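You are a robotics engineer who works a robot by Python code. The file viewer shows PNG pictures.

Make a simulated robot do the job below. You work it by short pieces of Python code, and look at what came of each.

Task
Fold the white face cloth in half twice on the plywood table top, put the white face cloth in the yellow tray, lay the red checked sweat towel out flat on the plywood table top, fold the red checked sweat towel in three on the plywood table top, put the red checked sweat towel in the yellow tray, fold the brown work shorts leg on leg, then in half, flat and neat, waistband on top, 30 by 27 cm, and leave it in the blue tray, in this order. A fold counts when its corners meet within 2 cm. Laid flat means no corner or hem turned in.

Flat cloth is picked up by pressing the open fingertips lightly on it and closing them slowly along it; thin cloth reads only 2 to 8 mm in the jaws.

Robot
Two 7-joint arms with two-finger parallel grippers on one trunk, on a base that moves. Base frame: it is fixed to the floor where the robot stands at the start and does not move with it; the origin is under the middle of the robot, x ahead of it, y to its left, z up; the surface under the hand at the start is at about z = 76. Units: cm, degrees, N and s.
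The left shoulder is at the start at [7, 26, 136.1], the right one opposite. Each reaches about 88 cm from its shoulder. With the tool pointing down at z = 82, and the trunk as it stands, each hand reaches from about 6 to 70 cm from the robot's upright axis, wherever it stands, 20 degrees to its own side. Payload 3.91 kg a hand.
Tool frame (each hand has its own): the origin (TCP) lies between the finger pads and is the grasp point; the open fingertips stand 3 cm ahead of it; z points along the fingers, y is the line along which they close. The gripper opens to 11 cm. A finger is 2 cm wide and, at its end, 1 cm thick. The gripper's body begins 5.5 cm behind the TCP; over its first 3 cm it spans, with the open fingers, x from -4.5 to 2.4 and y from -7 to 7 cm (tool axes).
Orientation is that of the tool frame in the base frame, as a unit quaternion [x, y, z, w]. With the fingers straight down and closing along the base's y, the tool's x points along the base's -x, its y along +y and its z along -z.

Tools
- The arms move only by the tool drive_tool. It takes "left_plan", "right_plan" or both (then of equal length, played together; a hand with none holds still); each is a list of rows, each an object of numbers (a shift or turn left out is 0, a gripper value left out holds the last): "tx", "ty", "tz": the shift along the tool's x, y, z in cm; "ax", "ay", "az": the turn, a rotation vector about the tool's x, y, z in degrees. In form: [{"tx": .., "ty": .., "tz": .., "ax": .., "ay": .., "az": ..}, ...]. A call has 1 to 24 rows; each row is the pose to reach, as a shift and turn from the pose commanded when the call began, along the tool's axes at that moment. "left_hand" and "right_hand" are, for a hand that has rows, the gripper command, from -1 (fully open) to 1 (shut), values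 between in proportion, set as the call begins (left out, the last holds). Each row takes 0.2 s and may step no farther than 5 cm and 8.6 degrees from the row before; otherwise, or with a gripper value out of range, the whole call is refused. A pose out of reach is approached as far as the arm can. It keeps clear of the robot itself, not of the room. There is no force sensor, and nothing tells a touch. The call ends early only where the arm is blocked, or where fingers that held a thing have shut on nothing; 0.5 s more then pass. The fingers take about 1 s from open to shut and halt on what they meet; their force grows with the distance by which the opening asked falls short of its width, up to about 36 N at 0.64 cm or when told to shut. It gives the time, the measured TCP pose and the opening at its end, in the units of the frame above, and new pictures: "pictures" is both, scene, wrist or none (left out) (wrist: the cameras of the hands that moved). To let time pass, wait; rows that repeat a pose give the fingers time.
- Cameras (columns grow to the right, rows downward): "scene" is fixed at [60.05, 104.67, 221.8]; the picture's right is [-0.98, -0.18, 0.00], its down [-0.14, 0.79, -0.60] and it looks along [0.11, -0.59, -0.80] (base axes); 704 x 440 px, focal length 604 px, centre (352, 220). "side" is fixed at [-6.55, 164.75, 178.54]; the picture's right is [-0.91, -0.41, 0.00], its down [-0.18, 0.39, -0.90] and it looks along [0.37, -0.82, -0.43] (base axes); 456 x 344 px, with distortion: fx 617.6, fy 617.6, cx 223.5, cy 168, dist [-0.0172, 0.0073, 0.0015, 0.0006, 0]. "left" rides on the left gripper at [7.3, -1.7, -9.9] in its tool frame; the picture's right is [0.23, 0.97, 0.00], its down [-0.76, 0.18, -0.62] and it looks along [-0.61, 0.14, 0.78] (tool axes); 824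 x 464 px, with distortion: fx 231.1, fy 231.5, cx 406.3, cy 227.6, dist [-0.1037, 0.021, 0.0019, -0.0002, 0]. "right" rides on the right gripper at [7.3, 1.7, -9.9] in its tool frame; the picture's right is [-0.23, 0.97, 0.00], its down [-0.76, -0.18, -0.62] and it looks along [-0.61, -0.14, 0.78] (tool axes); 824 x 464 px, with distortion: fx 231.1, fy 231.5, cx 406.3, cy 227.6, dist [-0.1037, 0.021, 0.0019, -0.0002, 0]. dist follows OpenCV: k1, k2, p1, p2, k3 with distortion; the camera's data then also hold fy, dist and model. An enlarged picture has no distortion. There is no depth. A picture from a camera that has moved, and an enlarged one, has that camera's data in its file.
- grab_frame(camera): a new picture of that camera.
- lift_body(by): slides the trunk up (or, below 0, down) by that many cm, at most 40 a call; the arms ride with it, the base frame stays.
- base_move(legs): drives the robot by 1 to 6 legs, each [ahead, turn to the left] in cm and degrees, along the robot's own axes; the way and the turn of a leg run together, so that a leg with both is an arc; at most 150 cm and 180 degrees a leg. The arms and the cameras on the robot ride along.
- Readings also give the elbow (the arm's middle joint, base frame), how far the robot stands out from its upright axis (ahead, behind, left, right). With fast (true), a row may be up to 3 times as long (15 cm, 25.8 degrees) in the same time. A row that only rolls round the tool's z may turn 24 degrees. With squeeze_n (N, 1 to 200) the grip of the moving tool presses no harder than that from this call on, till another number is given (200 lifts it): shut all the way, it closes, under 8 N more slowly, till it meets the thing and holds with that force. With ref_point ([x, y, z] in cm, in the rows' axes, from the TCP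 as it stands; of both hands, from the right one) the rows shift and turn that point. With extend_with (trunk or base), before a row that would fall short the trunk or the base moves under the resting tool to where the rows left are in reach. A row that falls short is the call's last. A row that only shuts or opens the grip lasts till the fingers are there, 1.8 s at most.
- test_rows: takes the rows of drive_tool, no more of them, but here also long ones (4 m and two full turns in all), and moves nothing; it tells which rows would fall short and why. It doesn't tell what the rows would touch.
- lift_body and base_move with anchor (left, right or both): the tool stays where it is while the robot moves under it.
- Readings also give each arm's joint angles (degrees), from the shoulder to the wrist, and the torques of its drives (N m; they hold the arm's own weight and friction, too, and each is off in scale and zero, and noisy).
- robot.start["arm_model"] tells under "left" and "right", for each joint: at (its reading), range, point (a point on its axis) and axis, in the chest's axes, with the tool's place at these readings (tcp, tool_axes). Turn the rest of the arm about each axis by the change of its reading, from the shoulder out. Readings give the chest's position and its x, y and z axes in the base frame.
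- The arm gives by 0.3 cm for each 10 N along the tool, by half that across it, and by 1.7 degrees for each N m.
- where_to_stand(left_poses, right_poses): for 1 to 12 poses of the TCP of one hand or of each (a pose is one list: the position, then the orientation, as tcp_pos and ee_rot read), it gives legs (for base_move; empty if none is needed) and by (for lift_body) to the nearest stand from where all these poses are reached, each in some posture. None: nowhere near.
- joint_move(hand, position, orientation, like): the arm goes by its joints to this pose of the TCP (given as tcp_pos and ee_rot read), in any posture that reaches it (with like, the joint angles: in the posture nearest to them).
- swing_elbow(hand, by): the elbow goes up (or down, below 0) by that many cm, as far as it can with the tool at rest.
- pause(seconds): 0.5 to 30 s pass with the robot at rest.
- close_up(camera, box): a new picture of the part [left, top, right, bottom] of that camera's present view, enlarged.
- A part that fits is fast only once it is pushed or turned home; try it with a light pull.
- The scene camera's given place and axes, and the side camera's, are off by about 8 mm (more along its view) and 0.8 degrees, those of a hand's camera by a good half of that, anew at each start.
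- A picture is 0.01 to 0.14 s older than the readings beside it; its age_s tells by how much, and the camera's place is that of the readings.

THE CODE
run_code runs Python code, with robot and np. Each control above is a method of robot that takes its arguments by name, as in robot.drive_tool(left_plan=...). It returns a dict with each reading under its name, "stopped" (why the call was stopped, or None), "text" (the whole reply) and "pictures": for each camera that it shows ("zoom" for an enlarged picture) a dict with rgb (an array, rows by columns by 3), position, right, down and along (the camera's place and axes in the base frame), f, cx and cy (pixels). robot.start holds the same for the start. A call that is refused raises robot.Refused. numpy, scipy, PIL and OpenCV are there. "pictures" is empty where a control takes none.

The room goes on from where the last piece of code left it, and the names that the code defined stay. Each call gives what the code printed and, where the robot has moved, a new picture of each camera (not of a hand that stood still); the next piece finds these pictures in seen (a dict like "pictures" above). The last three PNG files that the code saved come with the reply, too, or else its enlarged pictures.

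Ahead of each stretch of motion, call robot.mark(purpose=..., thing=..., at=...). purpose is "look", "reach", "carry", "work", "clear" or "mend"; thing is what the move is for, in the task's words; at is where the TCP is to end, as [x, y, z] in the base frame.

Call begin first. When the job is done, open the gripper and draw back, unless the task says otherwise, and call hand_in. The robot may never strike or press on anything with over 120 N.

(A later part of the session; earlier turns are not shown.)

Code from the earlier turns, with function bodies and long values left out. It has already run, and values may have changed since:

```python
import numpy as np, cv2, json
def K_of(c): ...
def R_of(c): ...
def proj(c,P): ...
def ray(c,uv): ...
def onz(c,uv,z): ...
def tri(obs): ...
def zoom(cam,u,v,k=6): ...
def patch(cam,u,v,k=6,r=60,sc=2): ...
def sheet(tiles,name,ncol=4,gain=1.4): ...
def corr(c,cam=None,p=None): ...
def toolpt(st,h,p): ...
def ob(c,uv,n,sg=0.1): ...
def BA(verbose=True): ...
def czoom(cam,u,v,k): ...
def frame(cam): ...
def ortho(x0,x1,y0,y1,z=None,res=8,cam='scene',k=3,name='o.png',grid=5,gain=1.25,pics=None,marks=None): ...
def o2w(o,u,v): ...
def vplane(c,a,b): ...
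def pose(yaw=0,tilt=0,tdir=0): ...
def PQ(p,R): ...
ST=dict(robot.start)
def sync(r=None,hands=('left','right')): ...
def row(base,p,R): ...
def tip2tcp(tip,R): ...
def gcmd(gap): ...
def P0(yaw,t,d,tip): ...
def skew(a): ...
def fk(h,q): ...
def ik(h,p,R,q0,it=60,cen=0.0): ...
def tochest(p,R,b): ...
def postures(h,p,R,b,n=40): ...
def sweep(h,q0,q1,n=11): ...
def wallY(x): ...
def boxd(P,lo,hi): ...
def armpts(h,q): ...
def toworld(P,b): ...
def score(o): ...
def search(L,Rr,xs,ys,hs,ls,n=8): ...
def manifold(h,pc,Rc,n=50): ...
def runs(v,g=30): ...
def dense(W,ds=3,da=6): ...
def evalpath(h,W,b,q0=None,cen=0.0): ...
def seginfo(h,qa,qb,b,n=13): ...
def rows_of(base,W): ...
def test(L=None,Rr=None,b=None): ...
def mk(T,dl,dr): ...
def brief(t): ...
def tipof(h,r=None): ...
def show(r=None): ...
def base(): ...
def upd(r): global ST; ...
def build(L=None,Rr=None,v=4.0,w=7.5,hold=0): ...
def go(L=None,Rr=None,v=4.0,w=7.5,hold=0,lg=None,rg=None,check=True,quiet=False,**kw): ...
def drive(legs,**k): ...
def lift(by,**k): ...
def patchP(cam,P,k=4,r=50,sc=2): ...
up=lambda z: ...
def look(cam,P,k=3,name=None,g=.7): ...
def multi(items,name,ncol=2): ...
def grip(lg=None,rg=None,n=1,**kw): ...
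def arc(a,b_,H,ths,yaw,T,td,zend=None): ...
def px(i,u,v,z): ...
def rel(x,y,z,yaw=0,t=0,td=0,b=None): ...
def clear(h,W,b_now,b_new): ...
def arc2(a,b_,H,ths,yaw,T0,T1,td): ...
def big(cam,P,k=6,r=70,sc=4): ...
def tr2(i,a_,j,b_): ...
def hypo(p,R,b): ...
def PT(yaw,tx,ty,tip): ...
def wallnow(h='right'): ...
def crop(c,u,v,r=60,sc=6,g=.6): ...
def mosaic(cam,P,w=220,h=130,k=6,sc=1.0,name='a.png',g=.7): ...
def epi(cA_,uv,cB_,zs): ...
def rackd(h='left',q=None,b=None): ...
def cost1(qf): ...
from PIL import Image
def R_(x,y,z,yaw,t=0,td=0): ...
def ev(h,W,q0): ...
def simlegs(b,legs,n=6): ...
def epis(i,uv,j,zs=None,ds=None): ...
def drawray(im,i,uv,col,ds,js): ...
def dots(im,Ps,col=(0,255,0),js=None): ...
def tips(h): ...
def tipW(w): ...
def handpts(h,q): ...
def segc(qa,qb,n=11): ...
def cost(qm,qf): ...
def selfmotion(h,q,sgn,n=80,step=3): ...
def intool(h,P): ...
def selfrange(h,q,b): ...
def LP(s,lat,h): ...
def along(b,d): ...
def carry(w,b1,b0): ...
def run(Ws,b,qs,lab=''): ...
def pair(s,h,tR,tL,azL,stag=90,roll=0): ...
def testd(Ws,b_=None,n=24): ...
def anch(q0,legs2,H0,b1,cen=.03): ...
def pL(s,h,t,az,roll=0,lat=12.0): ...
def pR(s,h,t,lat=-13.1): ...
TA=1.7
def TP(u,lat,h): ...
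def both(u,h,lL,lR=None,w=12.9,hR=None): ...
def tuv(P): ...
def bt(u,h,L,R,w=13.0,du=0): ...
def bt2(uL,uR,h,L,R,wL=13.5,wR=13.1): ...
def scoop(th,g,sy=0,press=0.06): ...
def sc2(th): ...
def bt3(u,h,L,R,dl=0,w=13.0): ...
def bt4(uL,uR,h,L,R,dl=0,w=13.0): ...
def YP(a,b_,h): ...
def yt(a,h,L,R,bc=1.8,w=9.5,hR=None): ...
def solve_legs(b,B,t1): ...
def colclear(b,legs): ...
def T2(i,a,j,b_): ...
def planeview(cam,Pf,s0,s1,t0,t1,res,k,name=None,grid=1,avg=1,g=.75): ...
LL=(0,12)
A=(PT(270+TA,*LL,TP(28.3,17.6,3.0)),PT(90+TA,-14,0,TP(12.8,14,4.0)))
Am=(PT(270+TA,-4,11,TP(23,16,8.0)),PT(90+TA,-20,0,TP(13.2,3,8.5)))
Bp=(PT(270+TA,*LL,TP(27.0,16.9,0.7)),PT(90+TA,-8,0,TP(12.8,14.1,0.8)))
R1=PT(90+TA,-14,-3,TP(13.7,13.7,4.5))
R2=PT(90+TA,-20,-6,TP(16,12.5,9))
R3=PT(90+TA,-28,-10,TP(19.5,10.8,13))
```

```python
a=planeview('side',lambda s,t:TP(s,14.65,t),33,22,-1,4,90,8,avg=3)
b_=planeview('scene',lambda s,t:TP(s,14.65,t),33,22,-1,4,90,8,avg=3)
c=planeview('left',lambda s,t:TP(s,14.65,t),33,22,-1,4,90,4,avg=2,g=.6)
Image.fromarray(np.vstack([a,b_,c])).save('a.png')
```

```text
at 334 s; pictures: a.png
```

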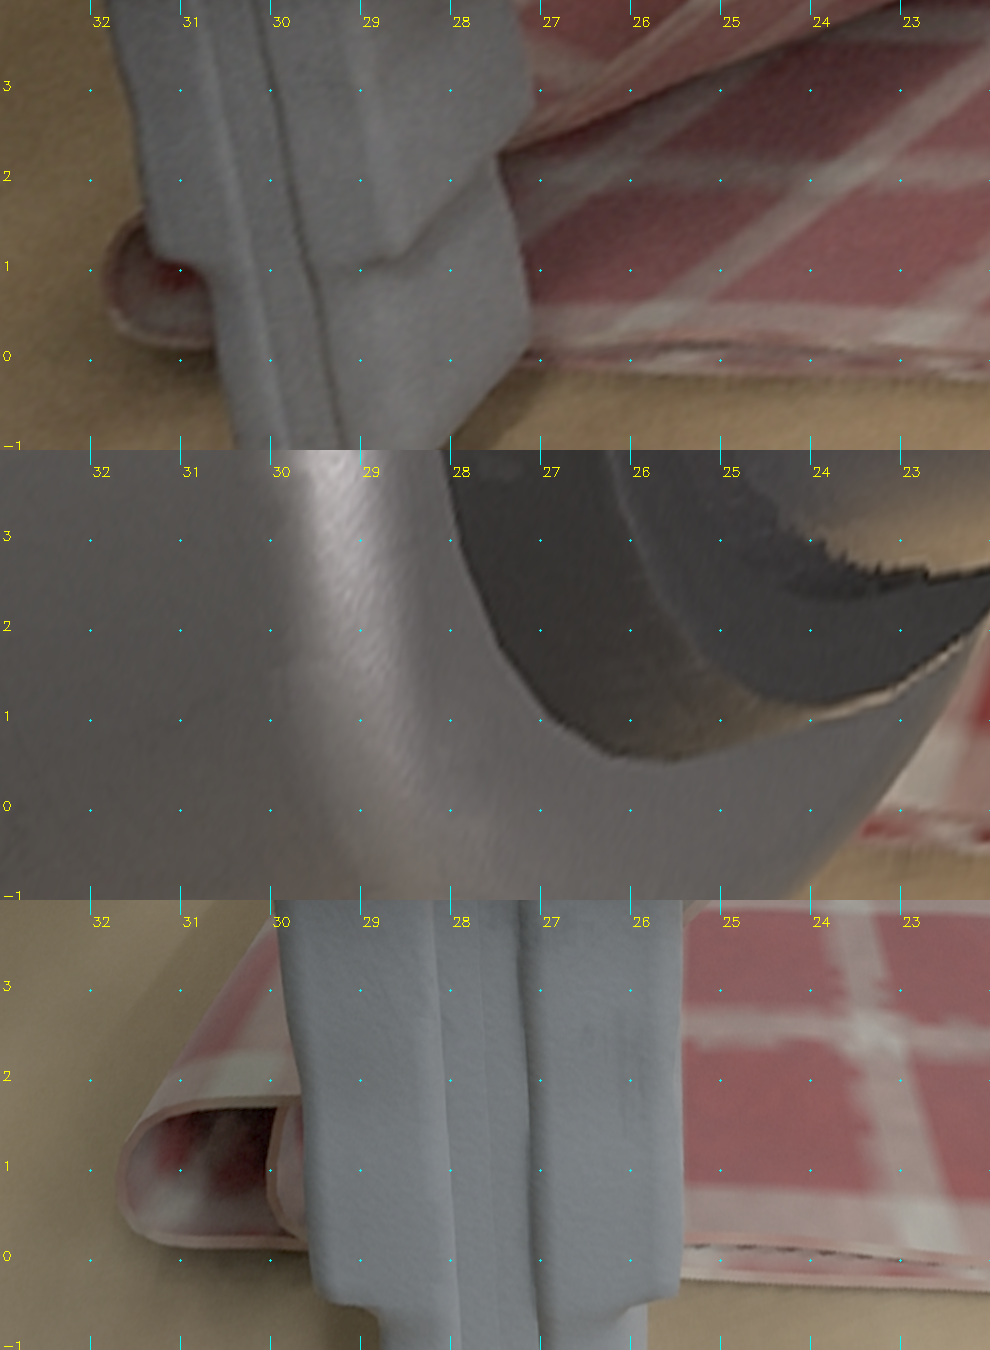

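```python
R4=PT(90+TA,-30,-14,TP(23,4.6,13.5))
L4=PT(270+TA,0,10,TP(27.4,15.7,0.75))
r=go([L4],[R4],v=1.6,w=3)
cs=multi([('left',TP(29,14.5,1),4),('right',TP(29,14,1),5),('side',TP(25,10,4),6),('side',TP(14,-10,2),8)],'a.png')
```

```text
NOT MOVED 5 right hand would fall short: row 4, 5 (row 4: the arm would meet the robot's body; short by 1.4 cm and 1.0 degrees; another posture of the arm reaches the last pose; with extend_with the robot looks for a place from which the rows are in reach)
Traceback (most recent call last):
  File "code189", line 4, in <module>
    r=go([L4],[R4],v=1.6,w=3)
  File "code18", line 33, in go
    if 'short' in t: print('NOT MOVED',N,t); raise RuntimeError('short')
                                             ^^^^^^^^^^^^^^^^^^^^^^^^^^^
RuntimeError: short
at 334 s; pictures: scene, side
```

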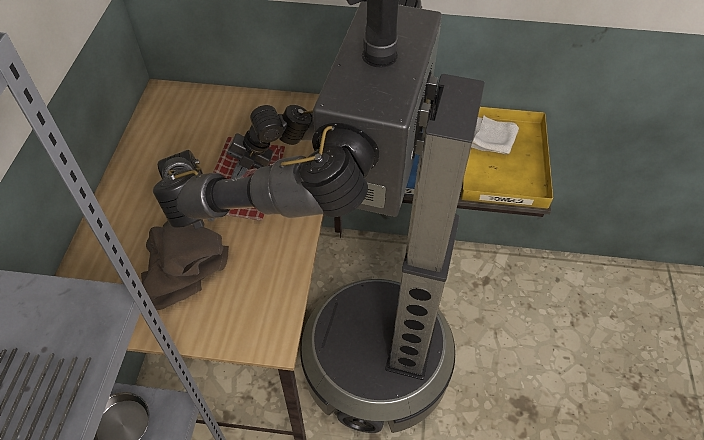

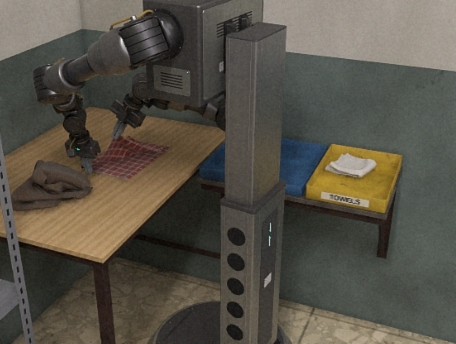

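```python
for ln in [(-28,-4),(-28,0),(-25,4)]:
    R4=PT(90+TA,*ln,TP(23,4.6,13.5)); t=testd([(L4,R4)]); print(ln,t)
    if 'short' not in t: break
r=go([L4],[R4],v=1.6,w=3)
cs=multi([('left',TP(29,14.5,1),4),('right',TP(29,14,1),5),('side',TP(25,10,4),6),('side',TP(14,-10,2),8)],'a.png')
```

```text
(-28, -4) every row is in reach
l tip [116.78   7.08  80.82] err [-0.04  0.01  0.07] [-0.1  0.2 -0.1] gap 0.0 q [  65    0 -110   54  -51   -5   63] el [107.1, 29.8, 122.1]
r tip [112.71  -4.11  93.59] err [-0.05  0.05  0.09] [ 0.1  0.1 -0.3] gap 0.19 q [  7   3 -25 112  -8 -89 -63] el [75.7, -17.0, 101.9]
t 335.8 base (64.2, 11.2, -5.7, 3.0) stopped None
at 336 s; pictures: scene, right, left, side, a.png
```

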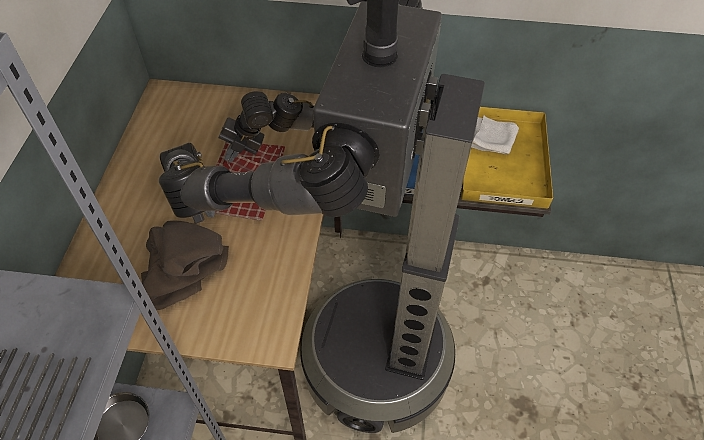

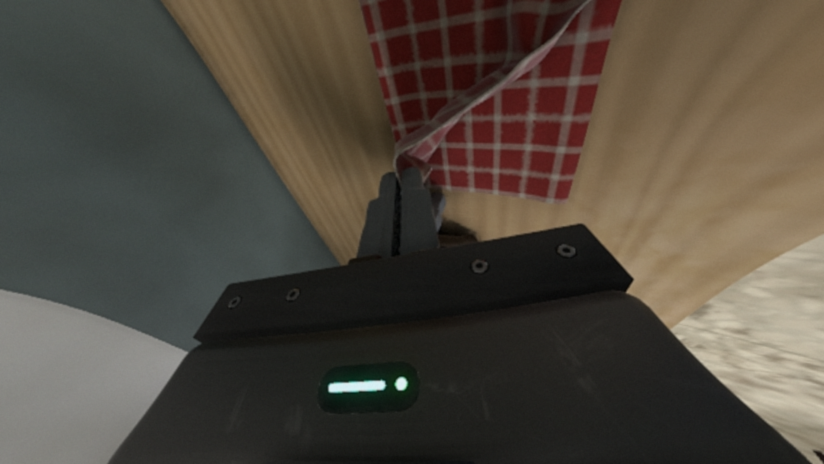

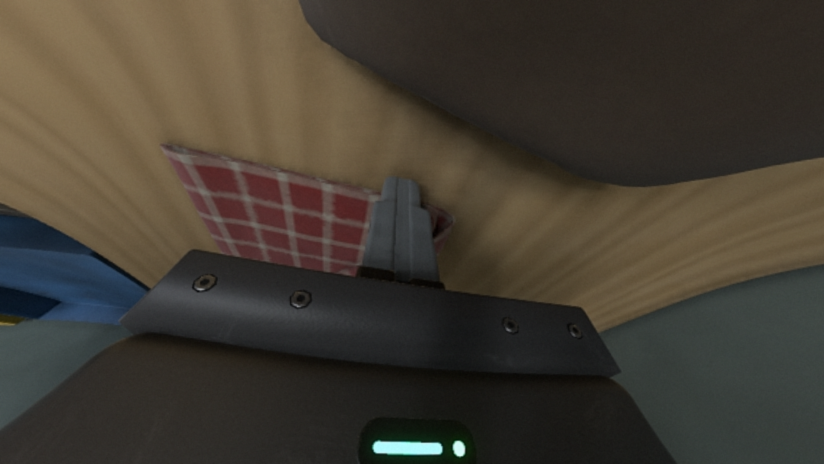

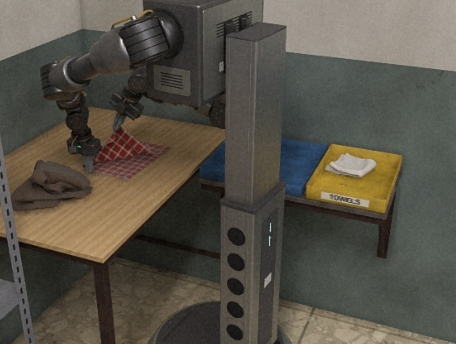

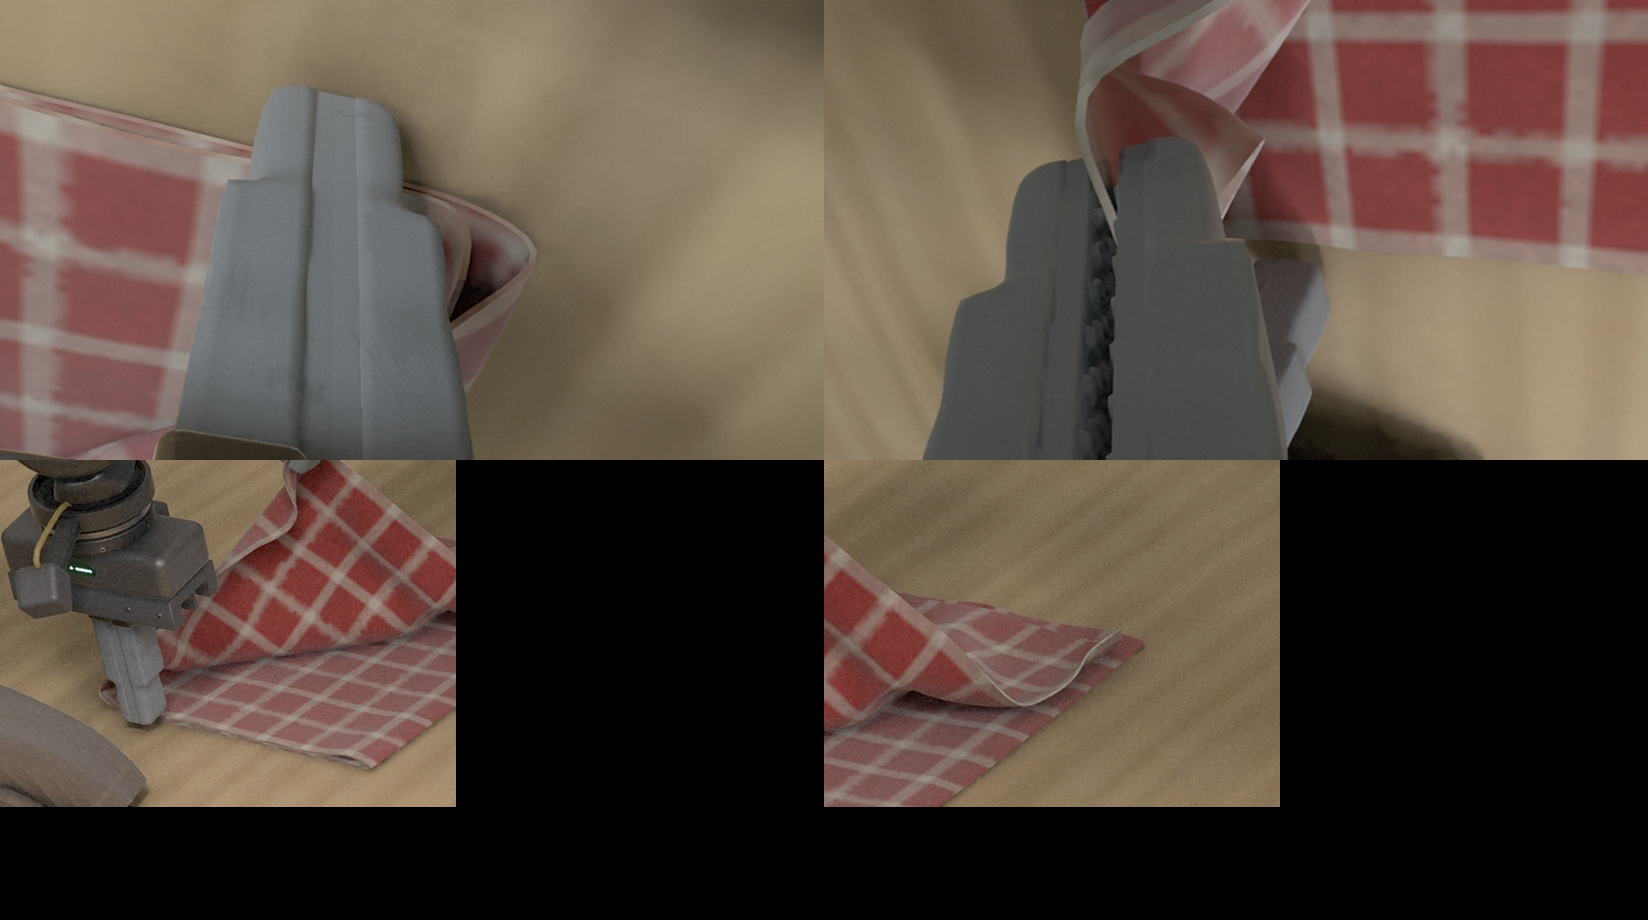

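```python
for uv in [(5,90),(240,146),(405,182),(440,193),(500,218),(536,255)]:
    print(uv,[np.round(tuv(px(0,*uv,z)),2) for z in(80.1,80.6)])
print(np.round(tuv(px(2,370,769,80.1)),2),np.round(tuv(px(3,1144,647,80.1)),2))
a=planeview('side',lambda s,t:TP(s,14.65,t),33,24,-1,4,100,8,avg=3)
c=planeview('left',lambda s,t:TP(s,14.65,t),33,24,-1,4,100,4,avg=2,g=.6)
Image.fromarray(np.vstack([a,c])).save('a.png')
```

```text
(5, 90) [array([22.13, 15.  ,  0.1 ]), array([22.29, 15.43,  0.6 ])]
(240, 146) [array([25.97, 14.86,  0.1 ]), array([25.97, 15.29,  0.6 ])]
(405, 182) [array([28.86, 14.83,  0.1 ]), array([28.74, 15.25,  0.6 ])]
(440, 193) [array([29.52, 14.74,  0.1 ]), array([29.37, 15.18,  0.6 ])]
(500, 218) [array([30.74, 14.45,  0.1 ]), array([30.54, 14.9 ,  0.6 ])]
(536, 255) [array([31.72, 13.73,  0.1 ]), array([31.47, 14.21,  0.6 ])]
[12.28 15.42  0.1 ] [ 11.26 -14.06   0.1 ]
at 336 s; pictures: a.png
```

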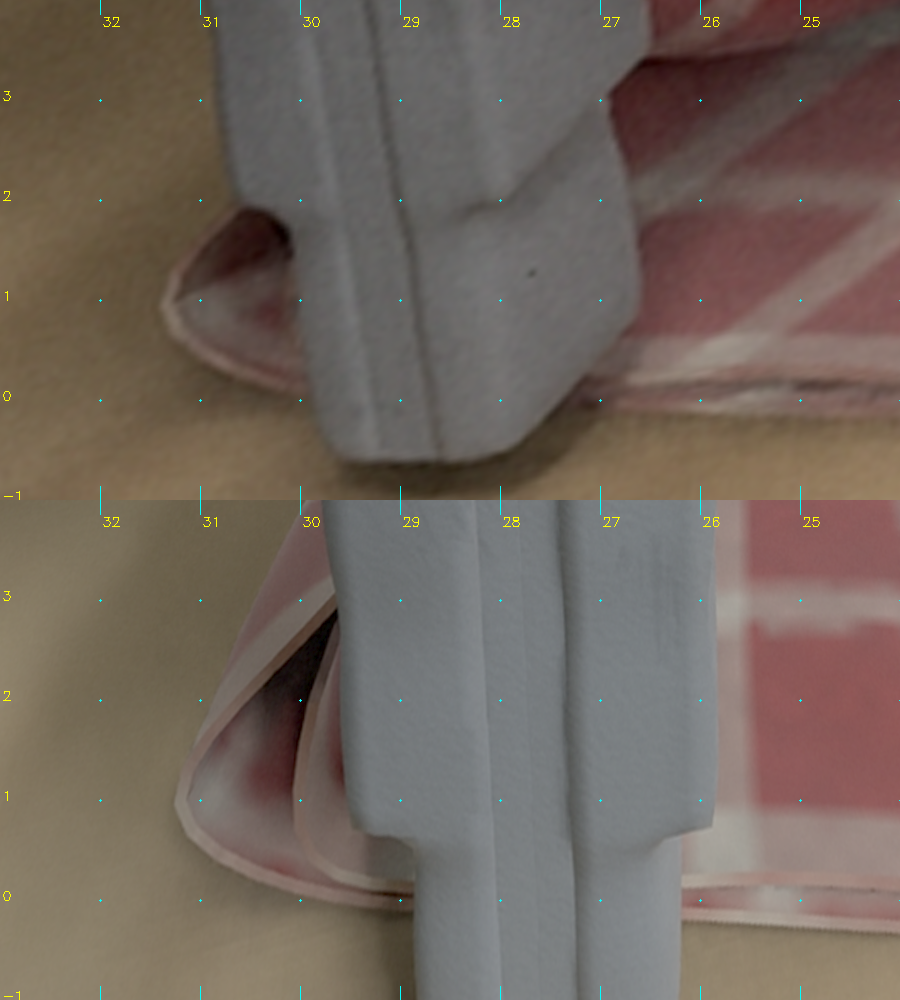

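```python
L5=PT(270+TA,0,10,TP(28.0,14.7,0.65)); L6=PT(270+TA,0,10,TP(29.3,14.8,0.6)); L7=PT(270+TA,0,8,TP(29.9,14.95,0.4))
r=go([L5,L6,L7],None,v=0.6,w=3)
cs=multi([('left',TP(29,14.5,1),4),('side',TP(29,14,1),14)],'a.png')
a=planeview('side',lambda s,t:TP(s,14.65,t),34,25,-1,4,100,8,avg=3)
c=planeview('left',lambda s,t:TP(s,14.65,t),34,25,-1,4,100,4,avg=2,g=.6)
Image.fromarray(np.vstack([a,c])).save('b.png')
```

```text
l tip [119.31   6.36  80.47] err [-0.02 -0.04  0.07] [ 0.1  0.3 -0.2] gap 0.0 q [  64   -8 -112   38  -52    3   58] el [105.8, 25.3, 122.1]
r tip [112.74  -4.17  93.58] err [-0.02 -0.01  0.08] [ 0.2 -0.  -0.2] gap 0.19 q [  7   3 -25 112  -8 -89 -63] el [75.7, -17.0, 101.9]
t 337.8 base (64.2, 11.1, -5.7, 3.0) stopped None
at 338 s; pictures: scene, left, side, a.png, b.png
```

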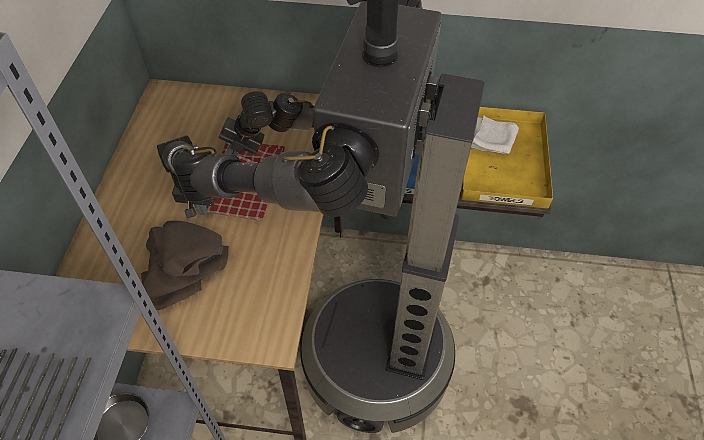

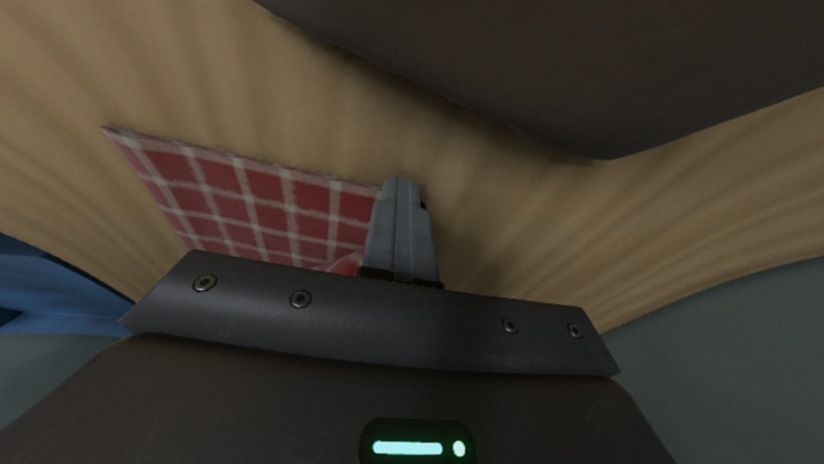

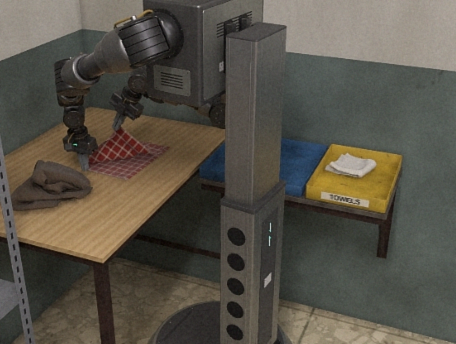

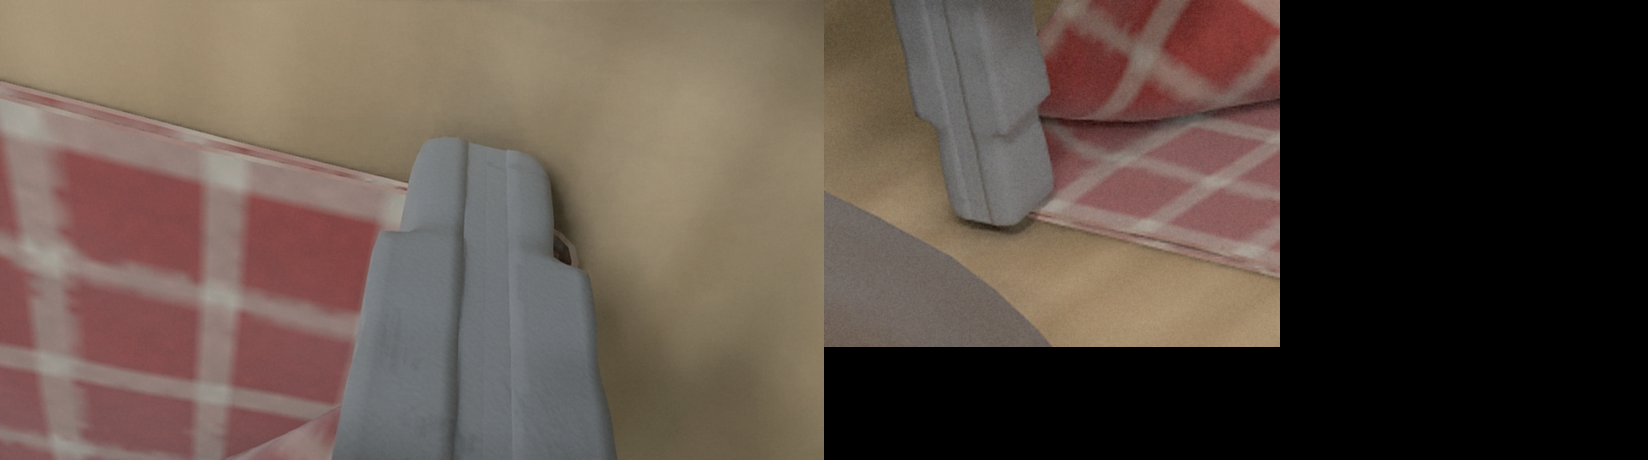

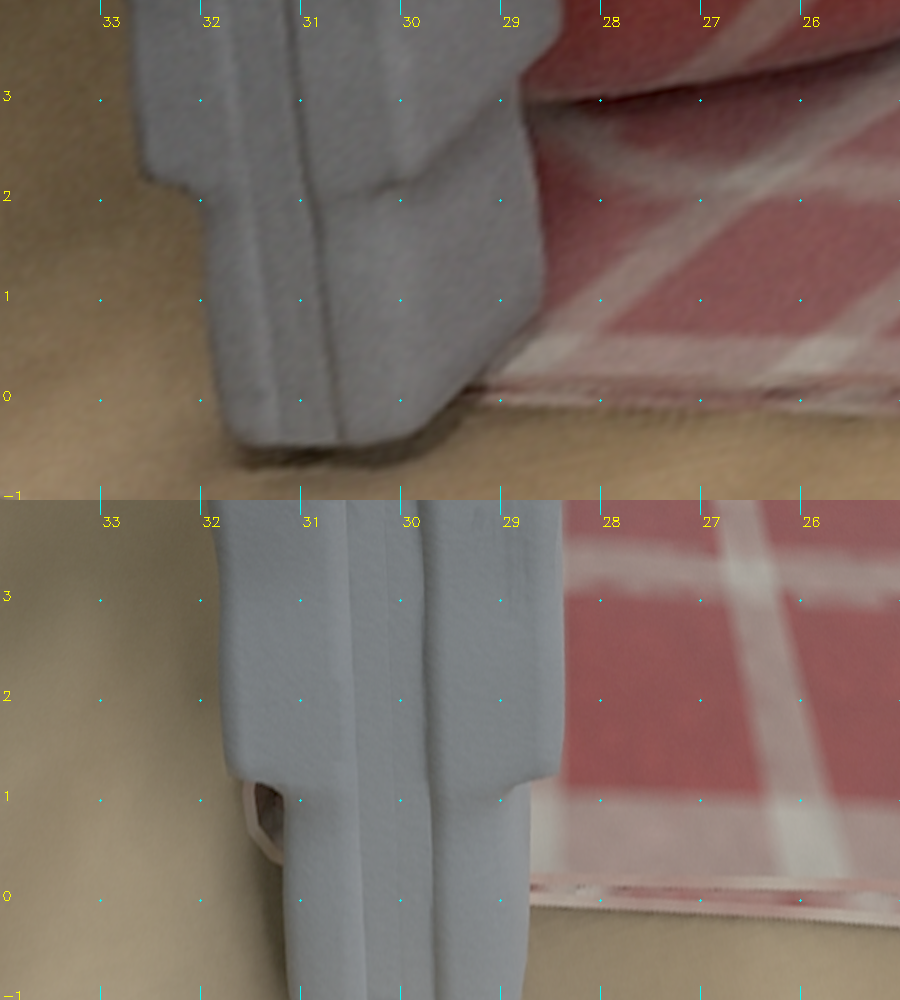

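```python
R5=PT(90+TA,-25,-5,TP(19.8,10.3,12)); R6=PT(90+TA,-18,-3,TP(16.2,12.8,7.5)); R7=PT(90+TA,-10,0,TP(14.0,13.9,2.6))
r=go(None,[R5,R6,R7],v=[2.5,2.2,1.8],w=5,quiet=True)
L8=PT(270+TA,0,10,TP(30.1,15.8,0.55)); L9=PT(270+TA,0,12,TP(28.0,18.2,1.0))
c0=multi([('left',TP(29,14.5,1),3),('side',TP(26,14,1),8),('right',TP(27,13,1),3)],'b.png')
r=go([L8,L9],None,v=[0.5,1.5],w=3)
a=planeview('side',lambda s,t:TP(s,14.65,t),34,25,-1,3,100,8,avg=3)
c=planeview('left',lambda s,t:TP(s,14.65,t),34,25,-1,3,100,4,avg=2,g=.6)
Image.fromarray(np.vstack([a,c])).save('a.png')
```

```text
l tip [117.31   9.51  81.12] err [-0.04 -0.09  0.13] [ 0.3 -0.  -0.1] gap 0.0 q [  65    5 -108   59  -50   -6   61] el [107.6, 33.2, 122.1]
r tip [103.5    4.88  82.72] err [0.01 0.   0.13] [0.1 0.1 0. ] gap 0.19 q [  7   1 -44  96  -1 -93 -52] el [75.7, -14.8, 101.8]
t 342.3 base (64.2, 11.2, -5.7, 3.0) stopped None
at 342 s; pictures: scene, right, left, side, b.png, a.png
```

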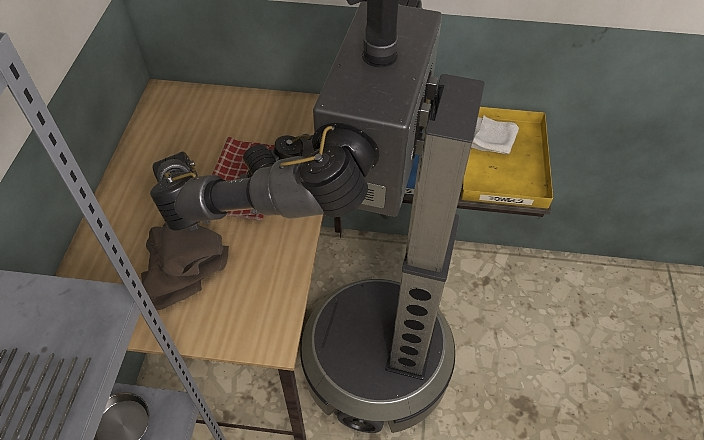

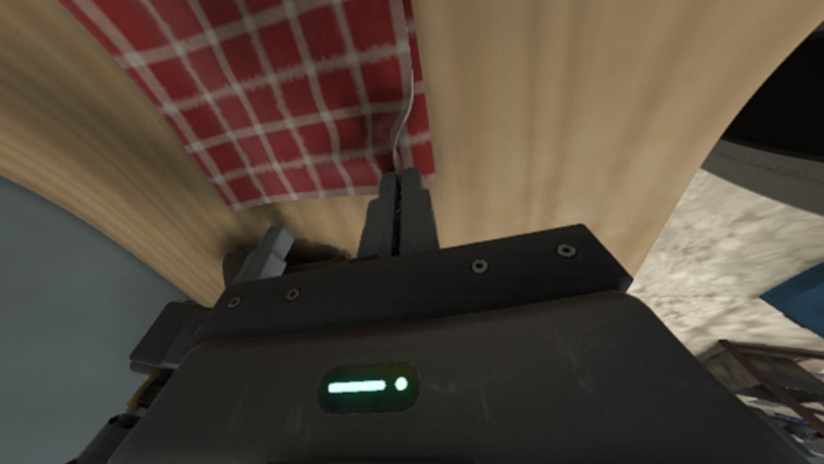

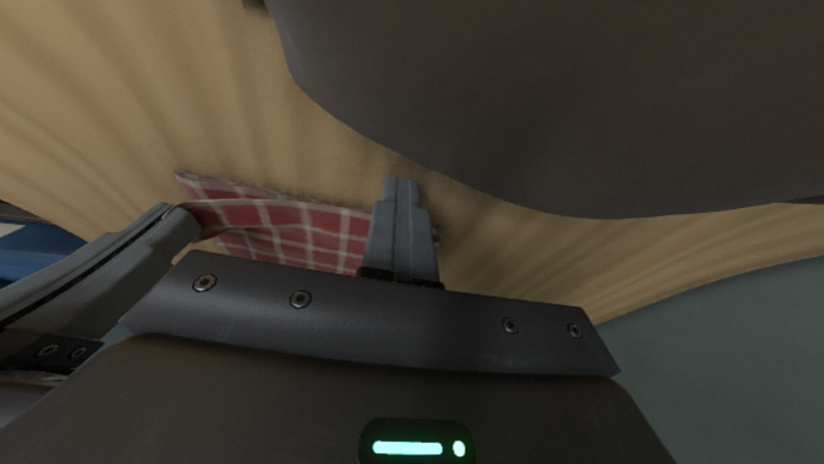

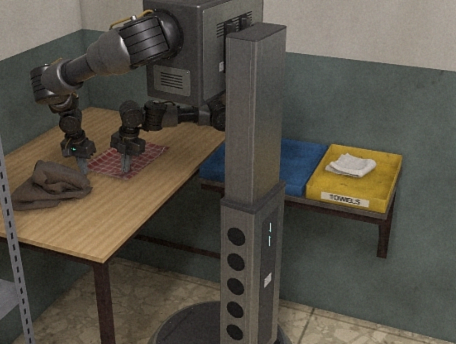

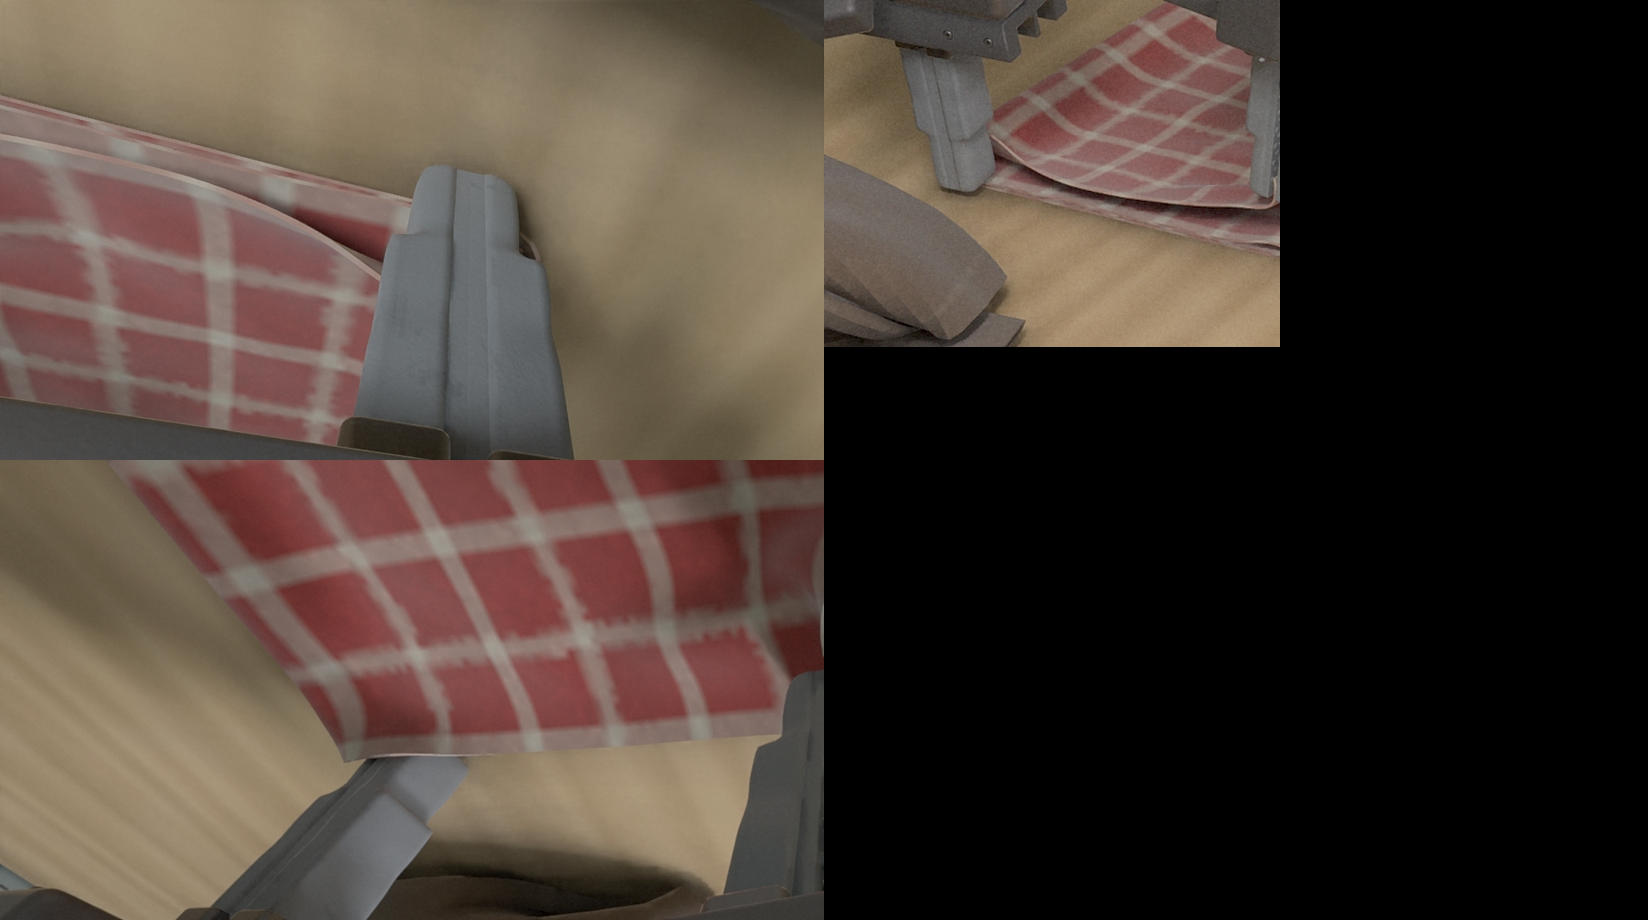

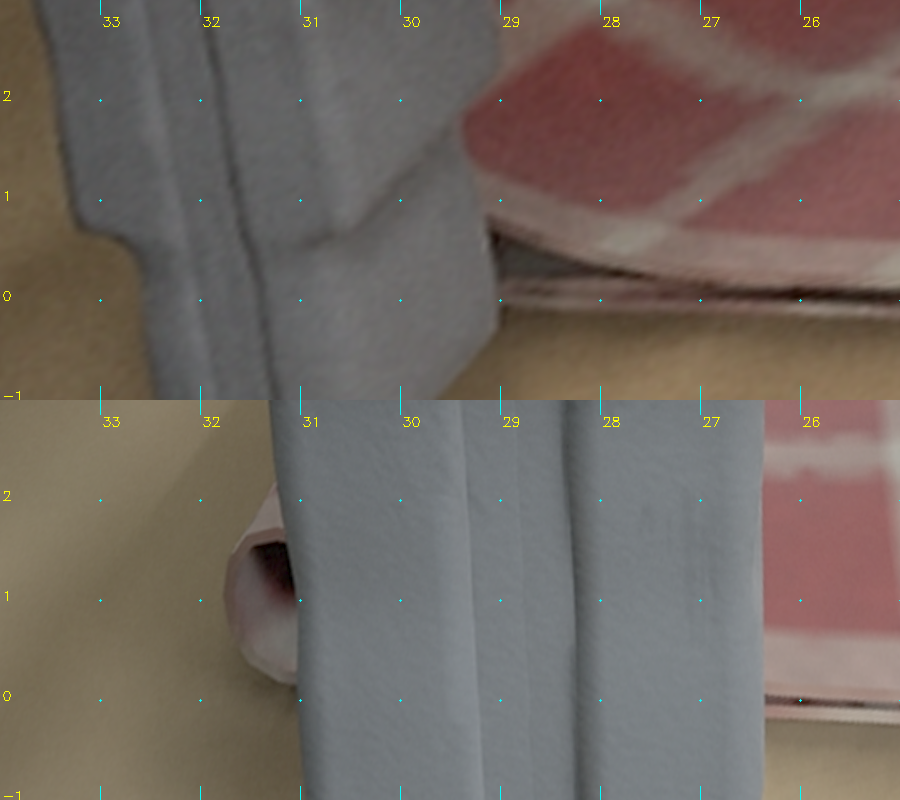

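```python
L10=PT(270+TA,-5,12,TP(32.3,17.6,1.8))
r=go([L10],None,v=2,w=3)
a=planeview('side',lambda s,t:TP(s,14.65,t),34,25,-1,3,100,8,avg=3)
c=planeview('left',lambda s,t:TP(s,14.65,t),34,25,-1,3,100,4,avg=2,g=.6)
Image.fromarray(np.vstack([a,c])).save('a.png')
```

```text
l tip [121.68   9.1   81.87] err [ 0.03 -0.    0.07] [-0.1  0.3 -0.2] gap 0.0 q [  66    3 -108   52  -47   -5   57] el [107.7, 31.8, 122.7]
r tip [103.52   4.91  82.71] err [0.03 0.03 0.12] [0.1 0.1 0. ] gap 0.19 q [  7   1 -44  96  -1 -93 -52] el [75.7, -14.8, 101.9]
t 343.3 base (64.3, 11.2, -5.7, 3.0) stopped None
at 343 s; pictures: scene, left, side, a.png
```

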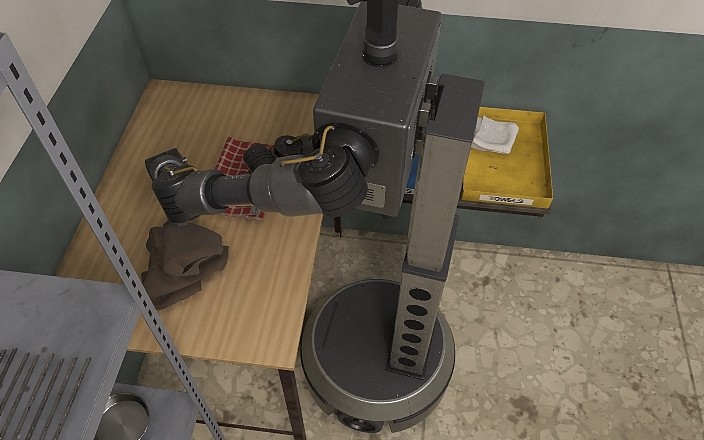

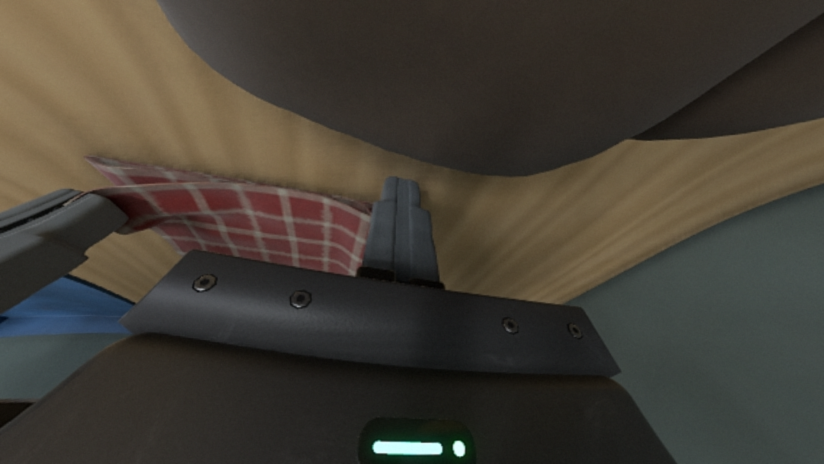

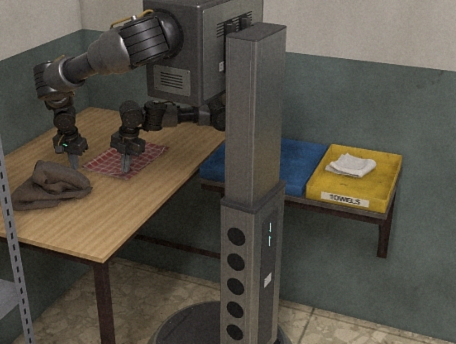

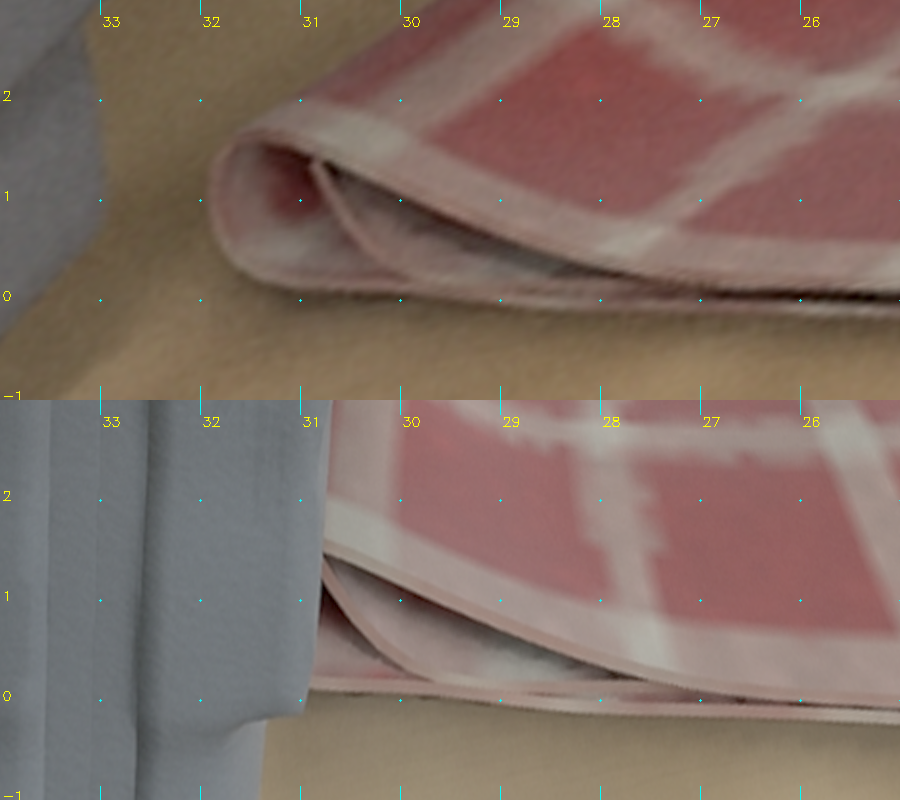

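```python
R8=PT(90+TA,-8,0,TP(12.95,14.1,0.85))
r=go(None,[R8],v=0.7,w=3)
a=planeview('side',lambda s,t:TP(s,14.65,t),34,25,-1,3,100,8,avg=3)
c=planeview('side',lambda s,t:TP(s,15.3,t),18,9,-1,3,100,8,avg=3)
d=planeview('left',lambda s,t:TP(s,14.65,t),34,25,-1,3,100,4,avg=2,g=.6)
Image.fromarray(np.vstack([a,c,d])).save('a.png')
cs=multi([('right',TP(13,12,1),3),('side',TP(20,0,1),6)],'b.png')
```

```text
l tip [121.65   9.12  81.87] err [0.   0.02 0.07] [-0.1  0.3 -0.2] gap 0.0 q [  66    3 -108   52  -47   -5   57] el [107.7, 31.9, 122.7]
r tip [102.45   5.09  80.96] err [0.02 0.04 0.11] [ 0.3 -0.1  0. ] gap 0.19 q [  6   1 -44  94  -2 -91 -52] el [75.0, -14.3, 101.7]
t 344.4 base (64.2, 11.2, -5.7, 3.0) stopped None
at 345 s; pictures: scene, right, side, a.png, b.png
```

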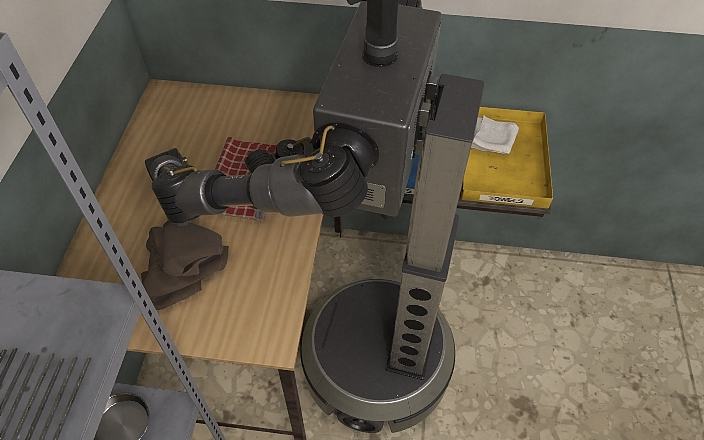

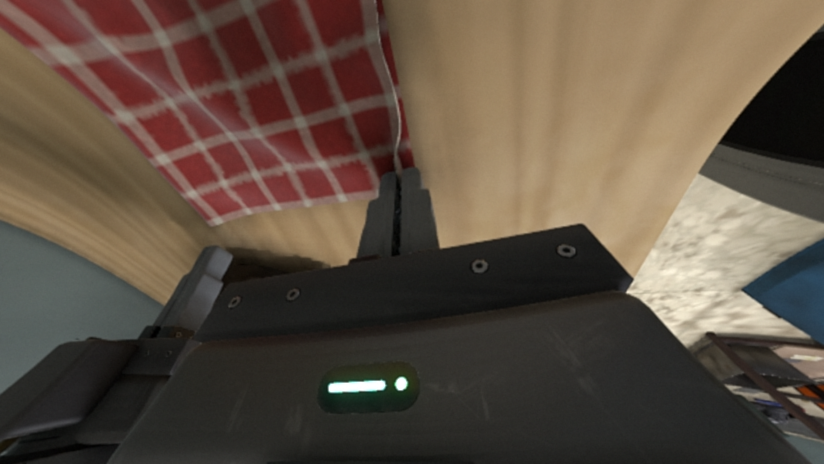

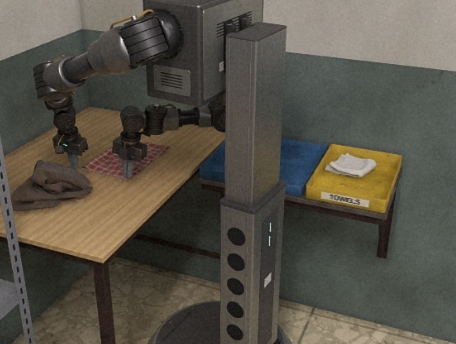

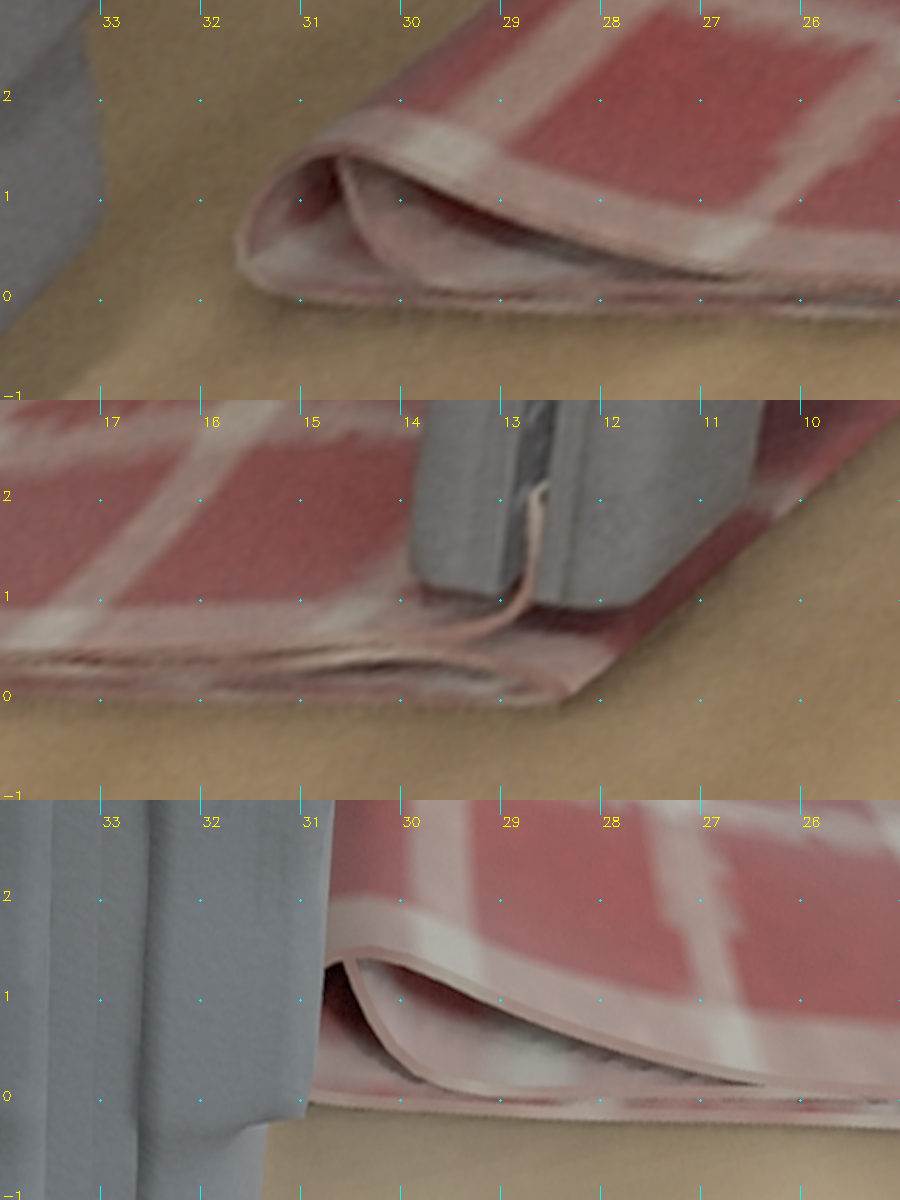

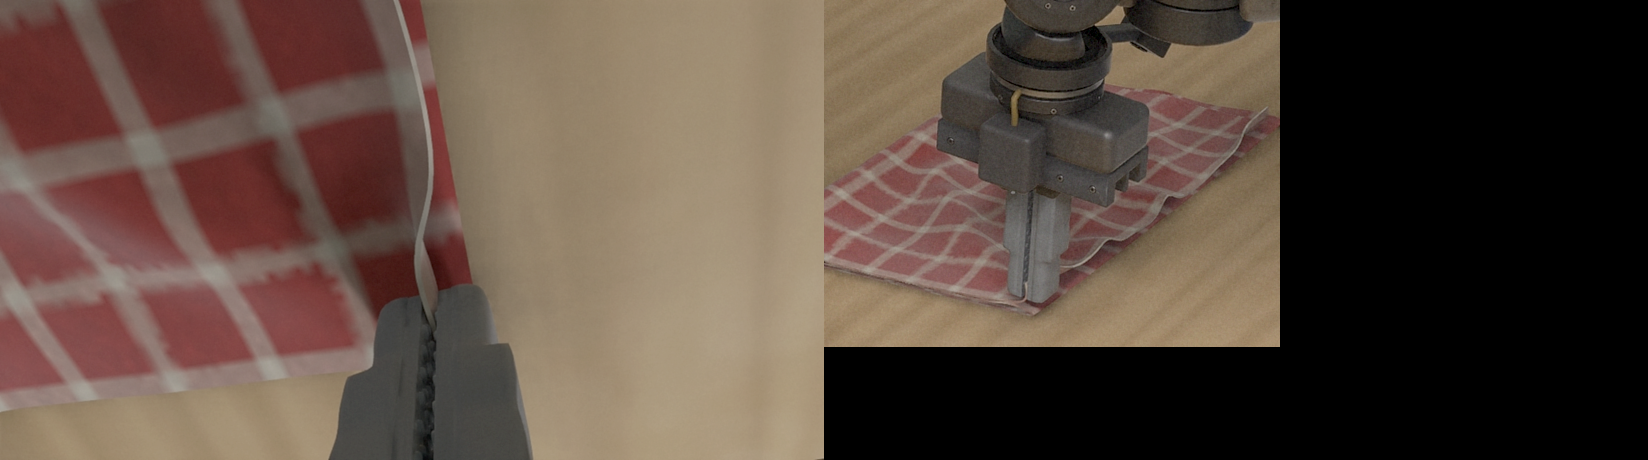

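```python
cs=multi([('side',TP(13,-12,1),14),('scene',TP(13,-10,1),8),('right',TP(17,0,1),1.5),('left',TP(18,0,1),3)],'a.png')
```

```text
at 345 s; pictures: a.png
```

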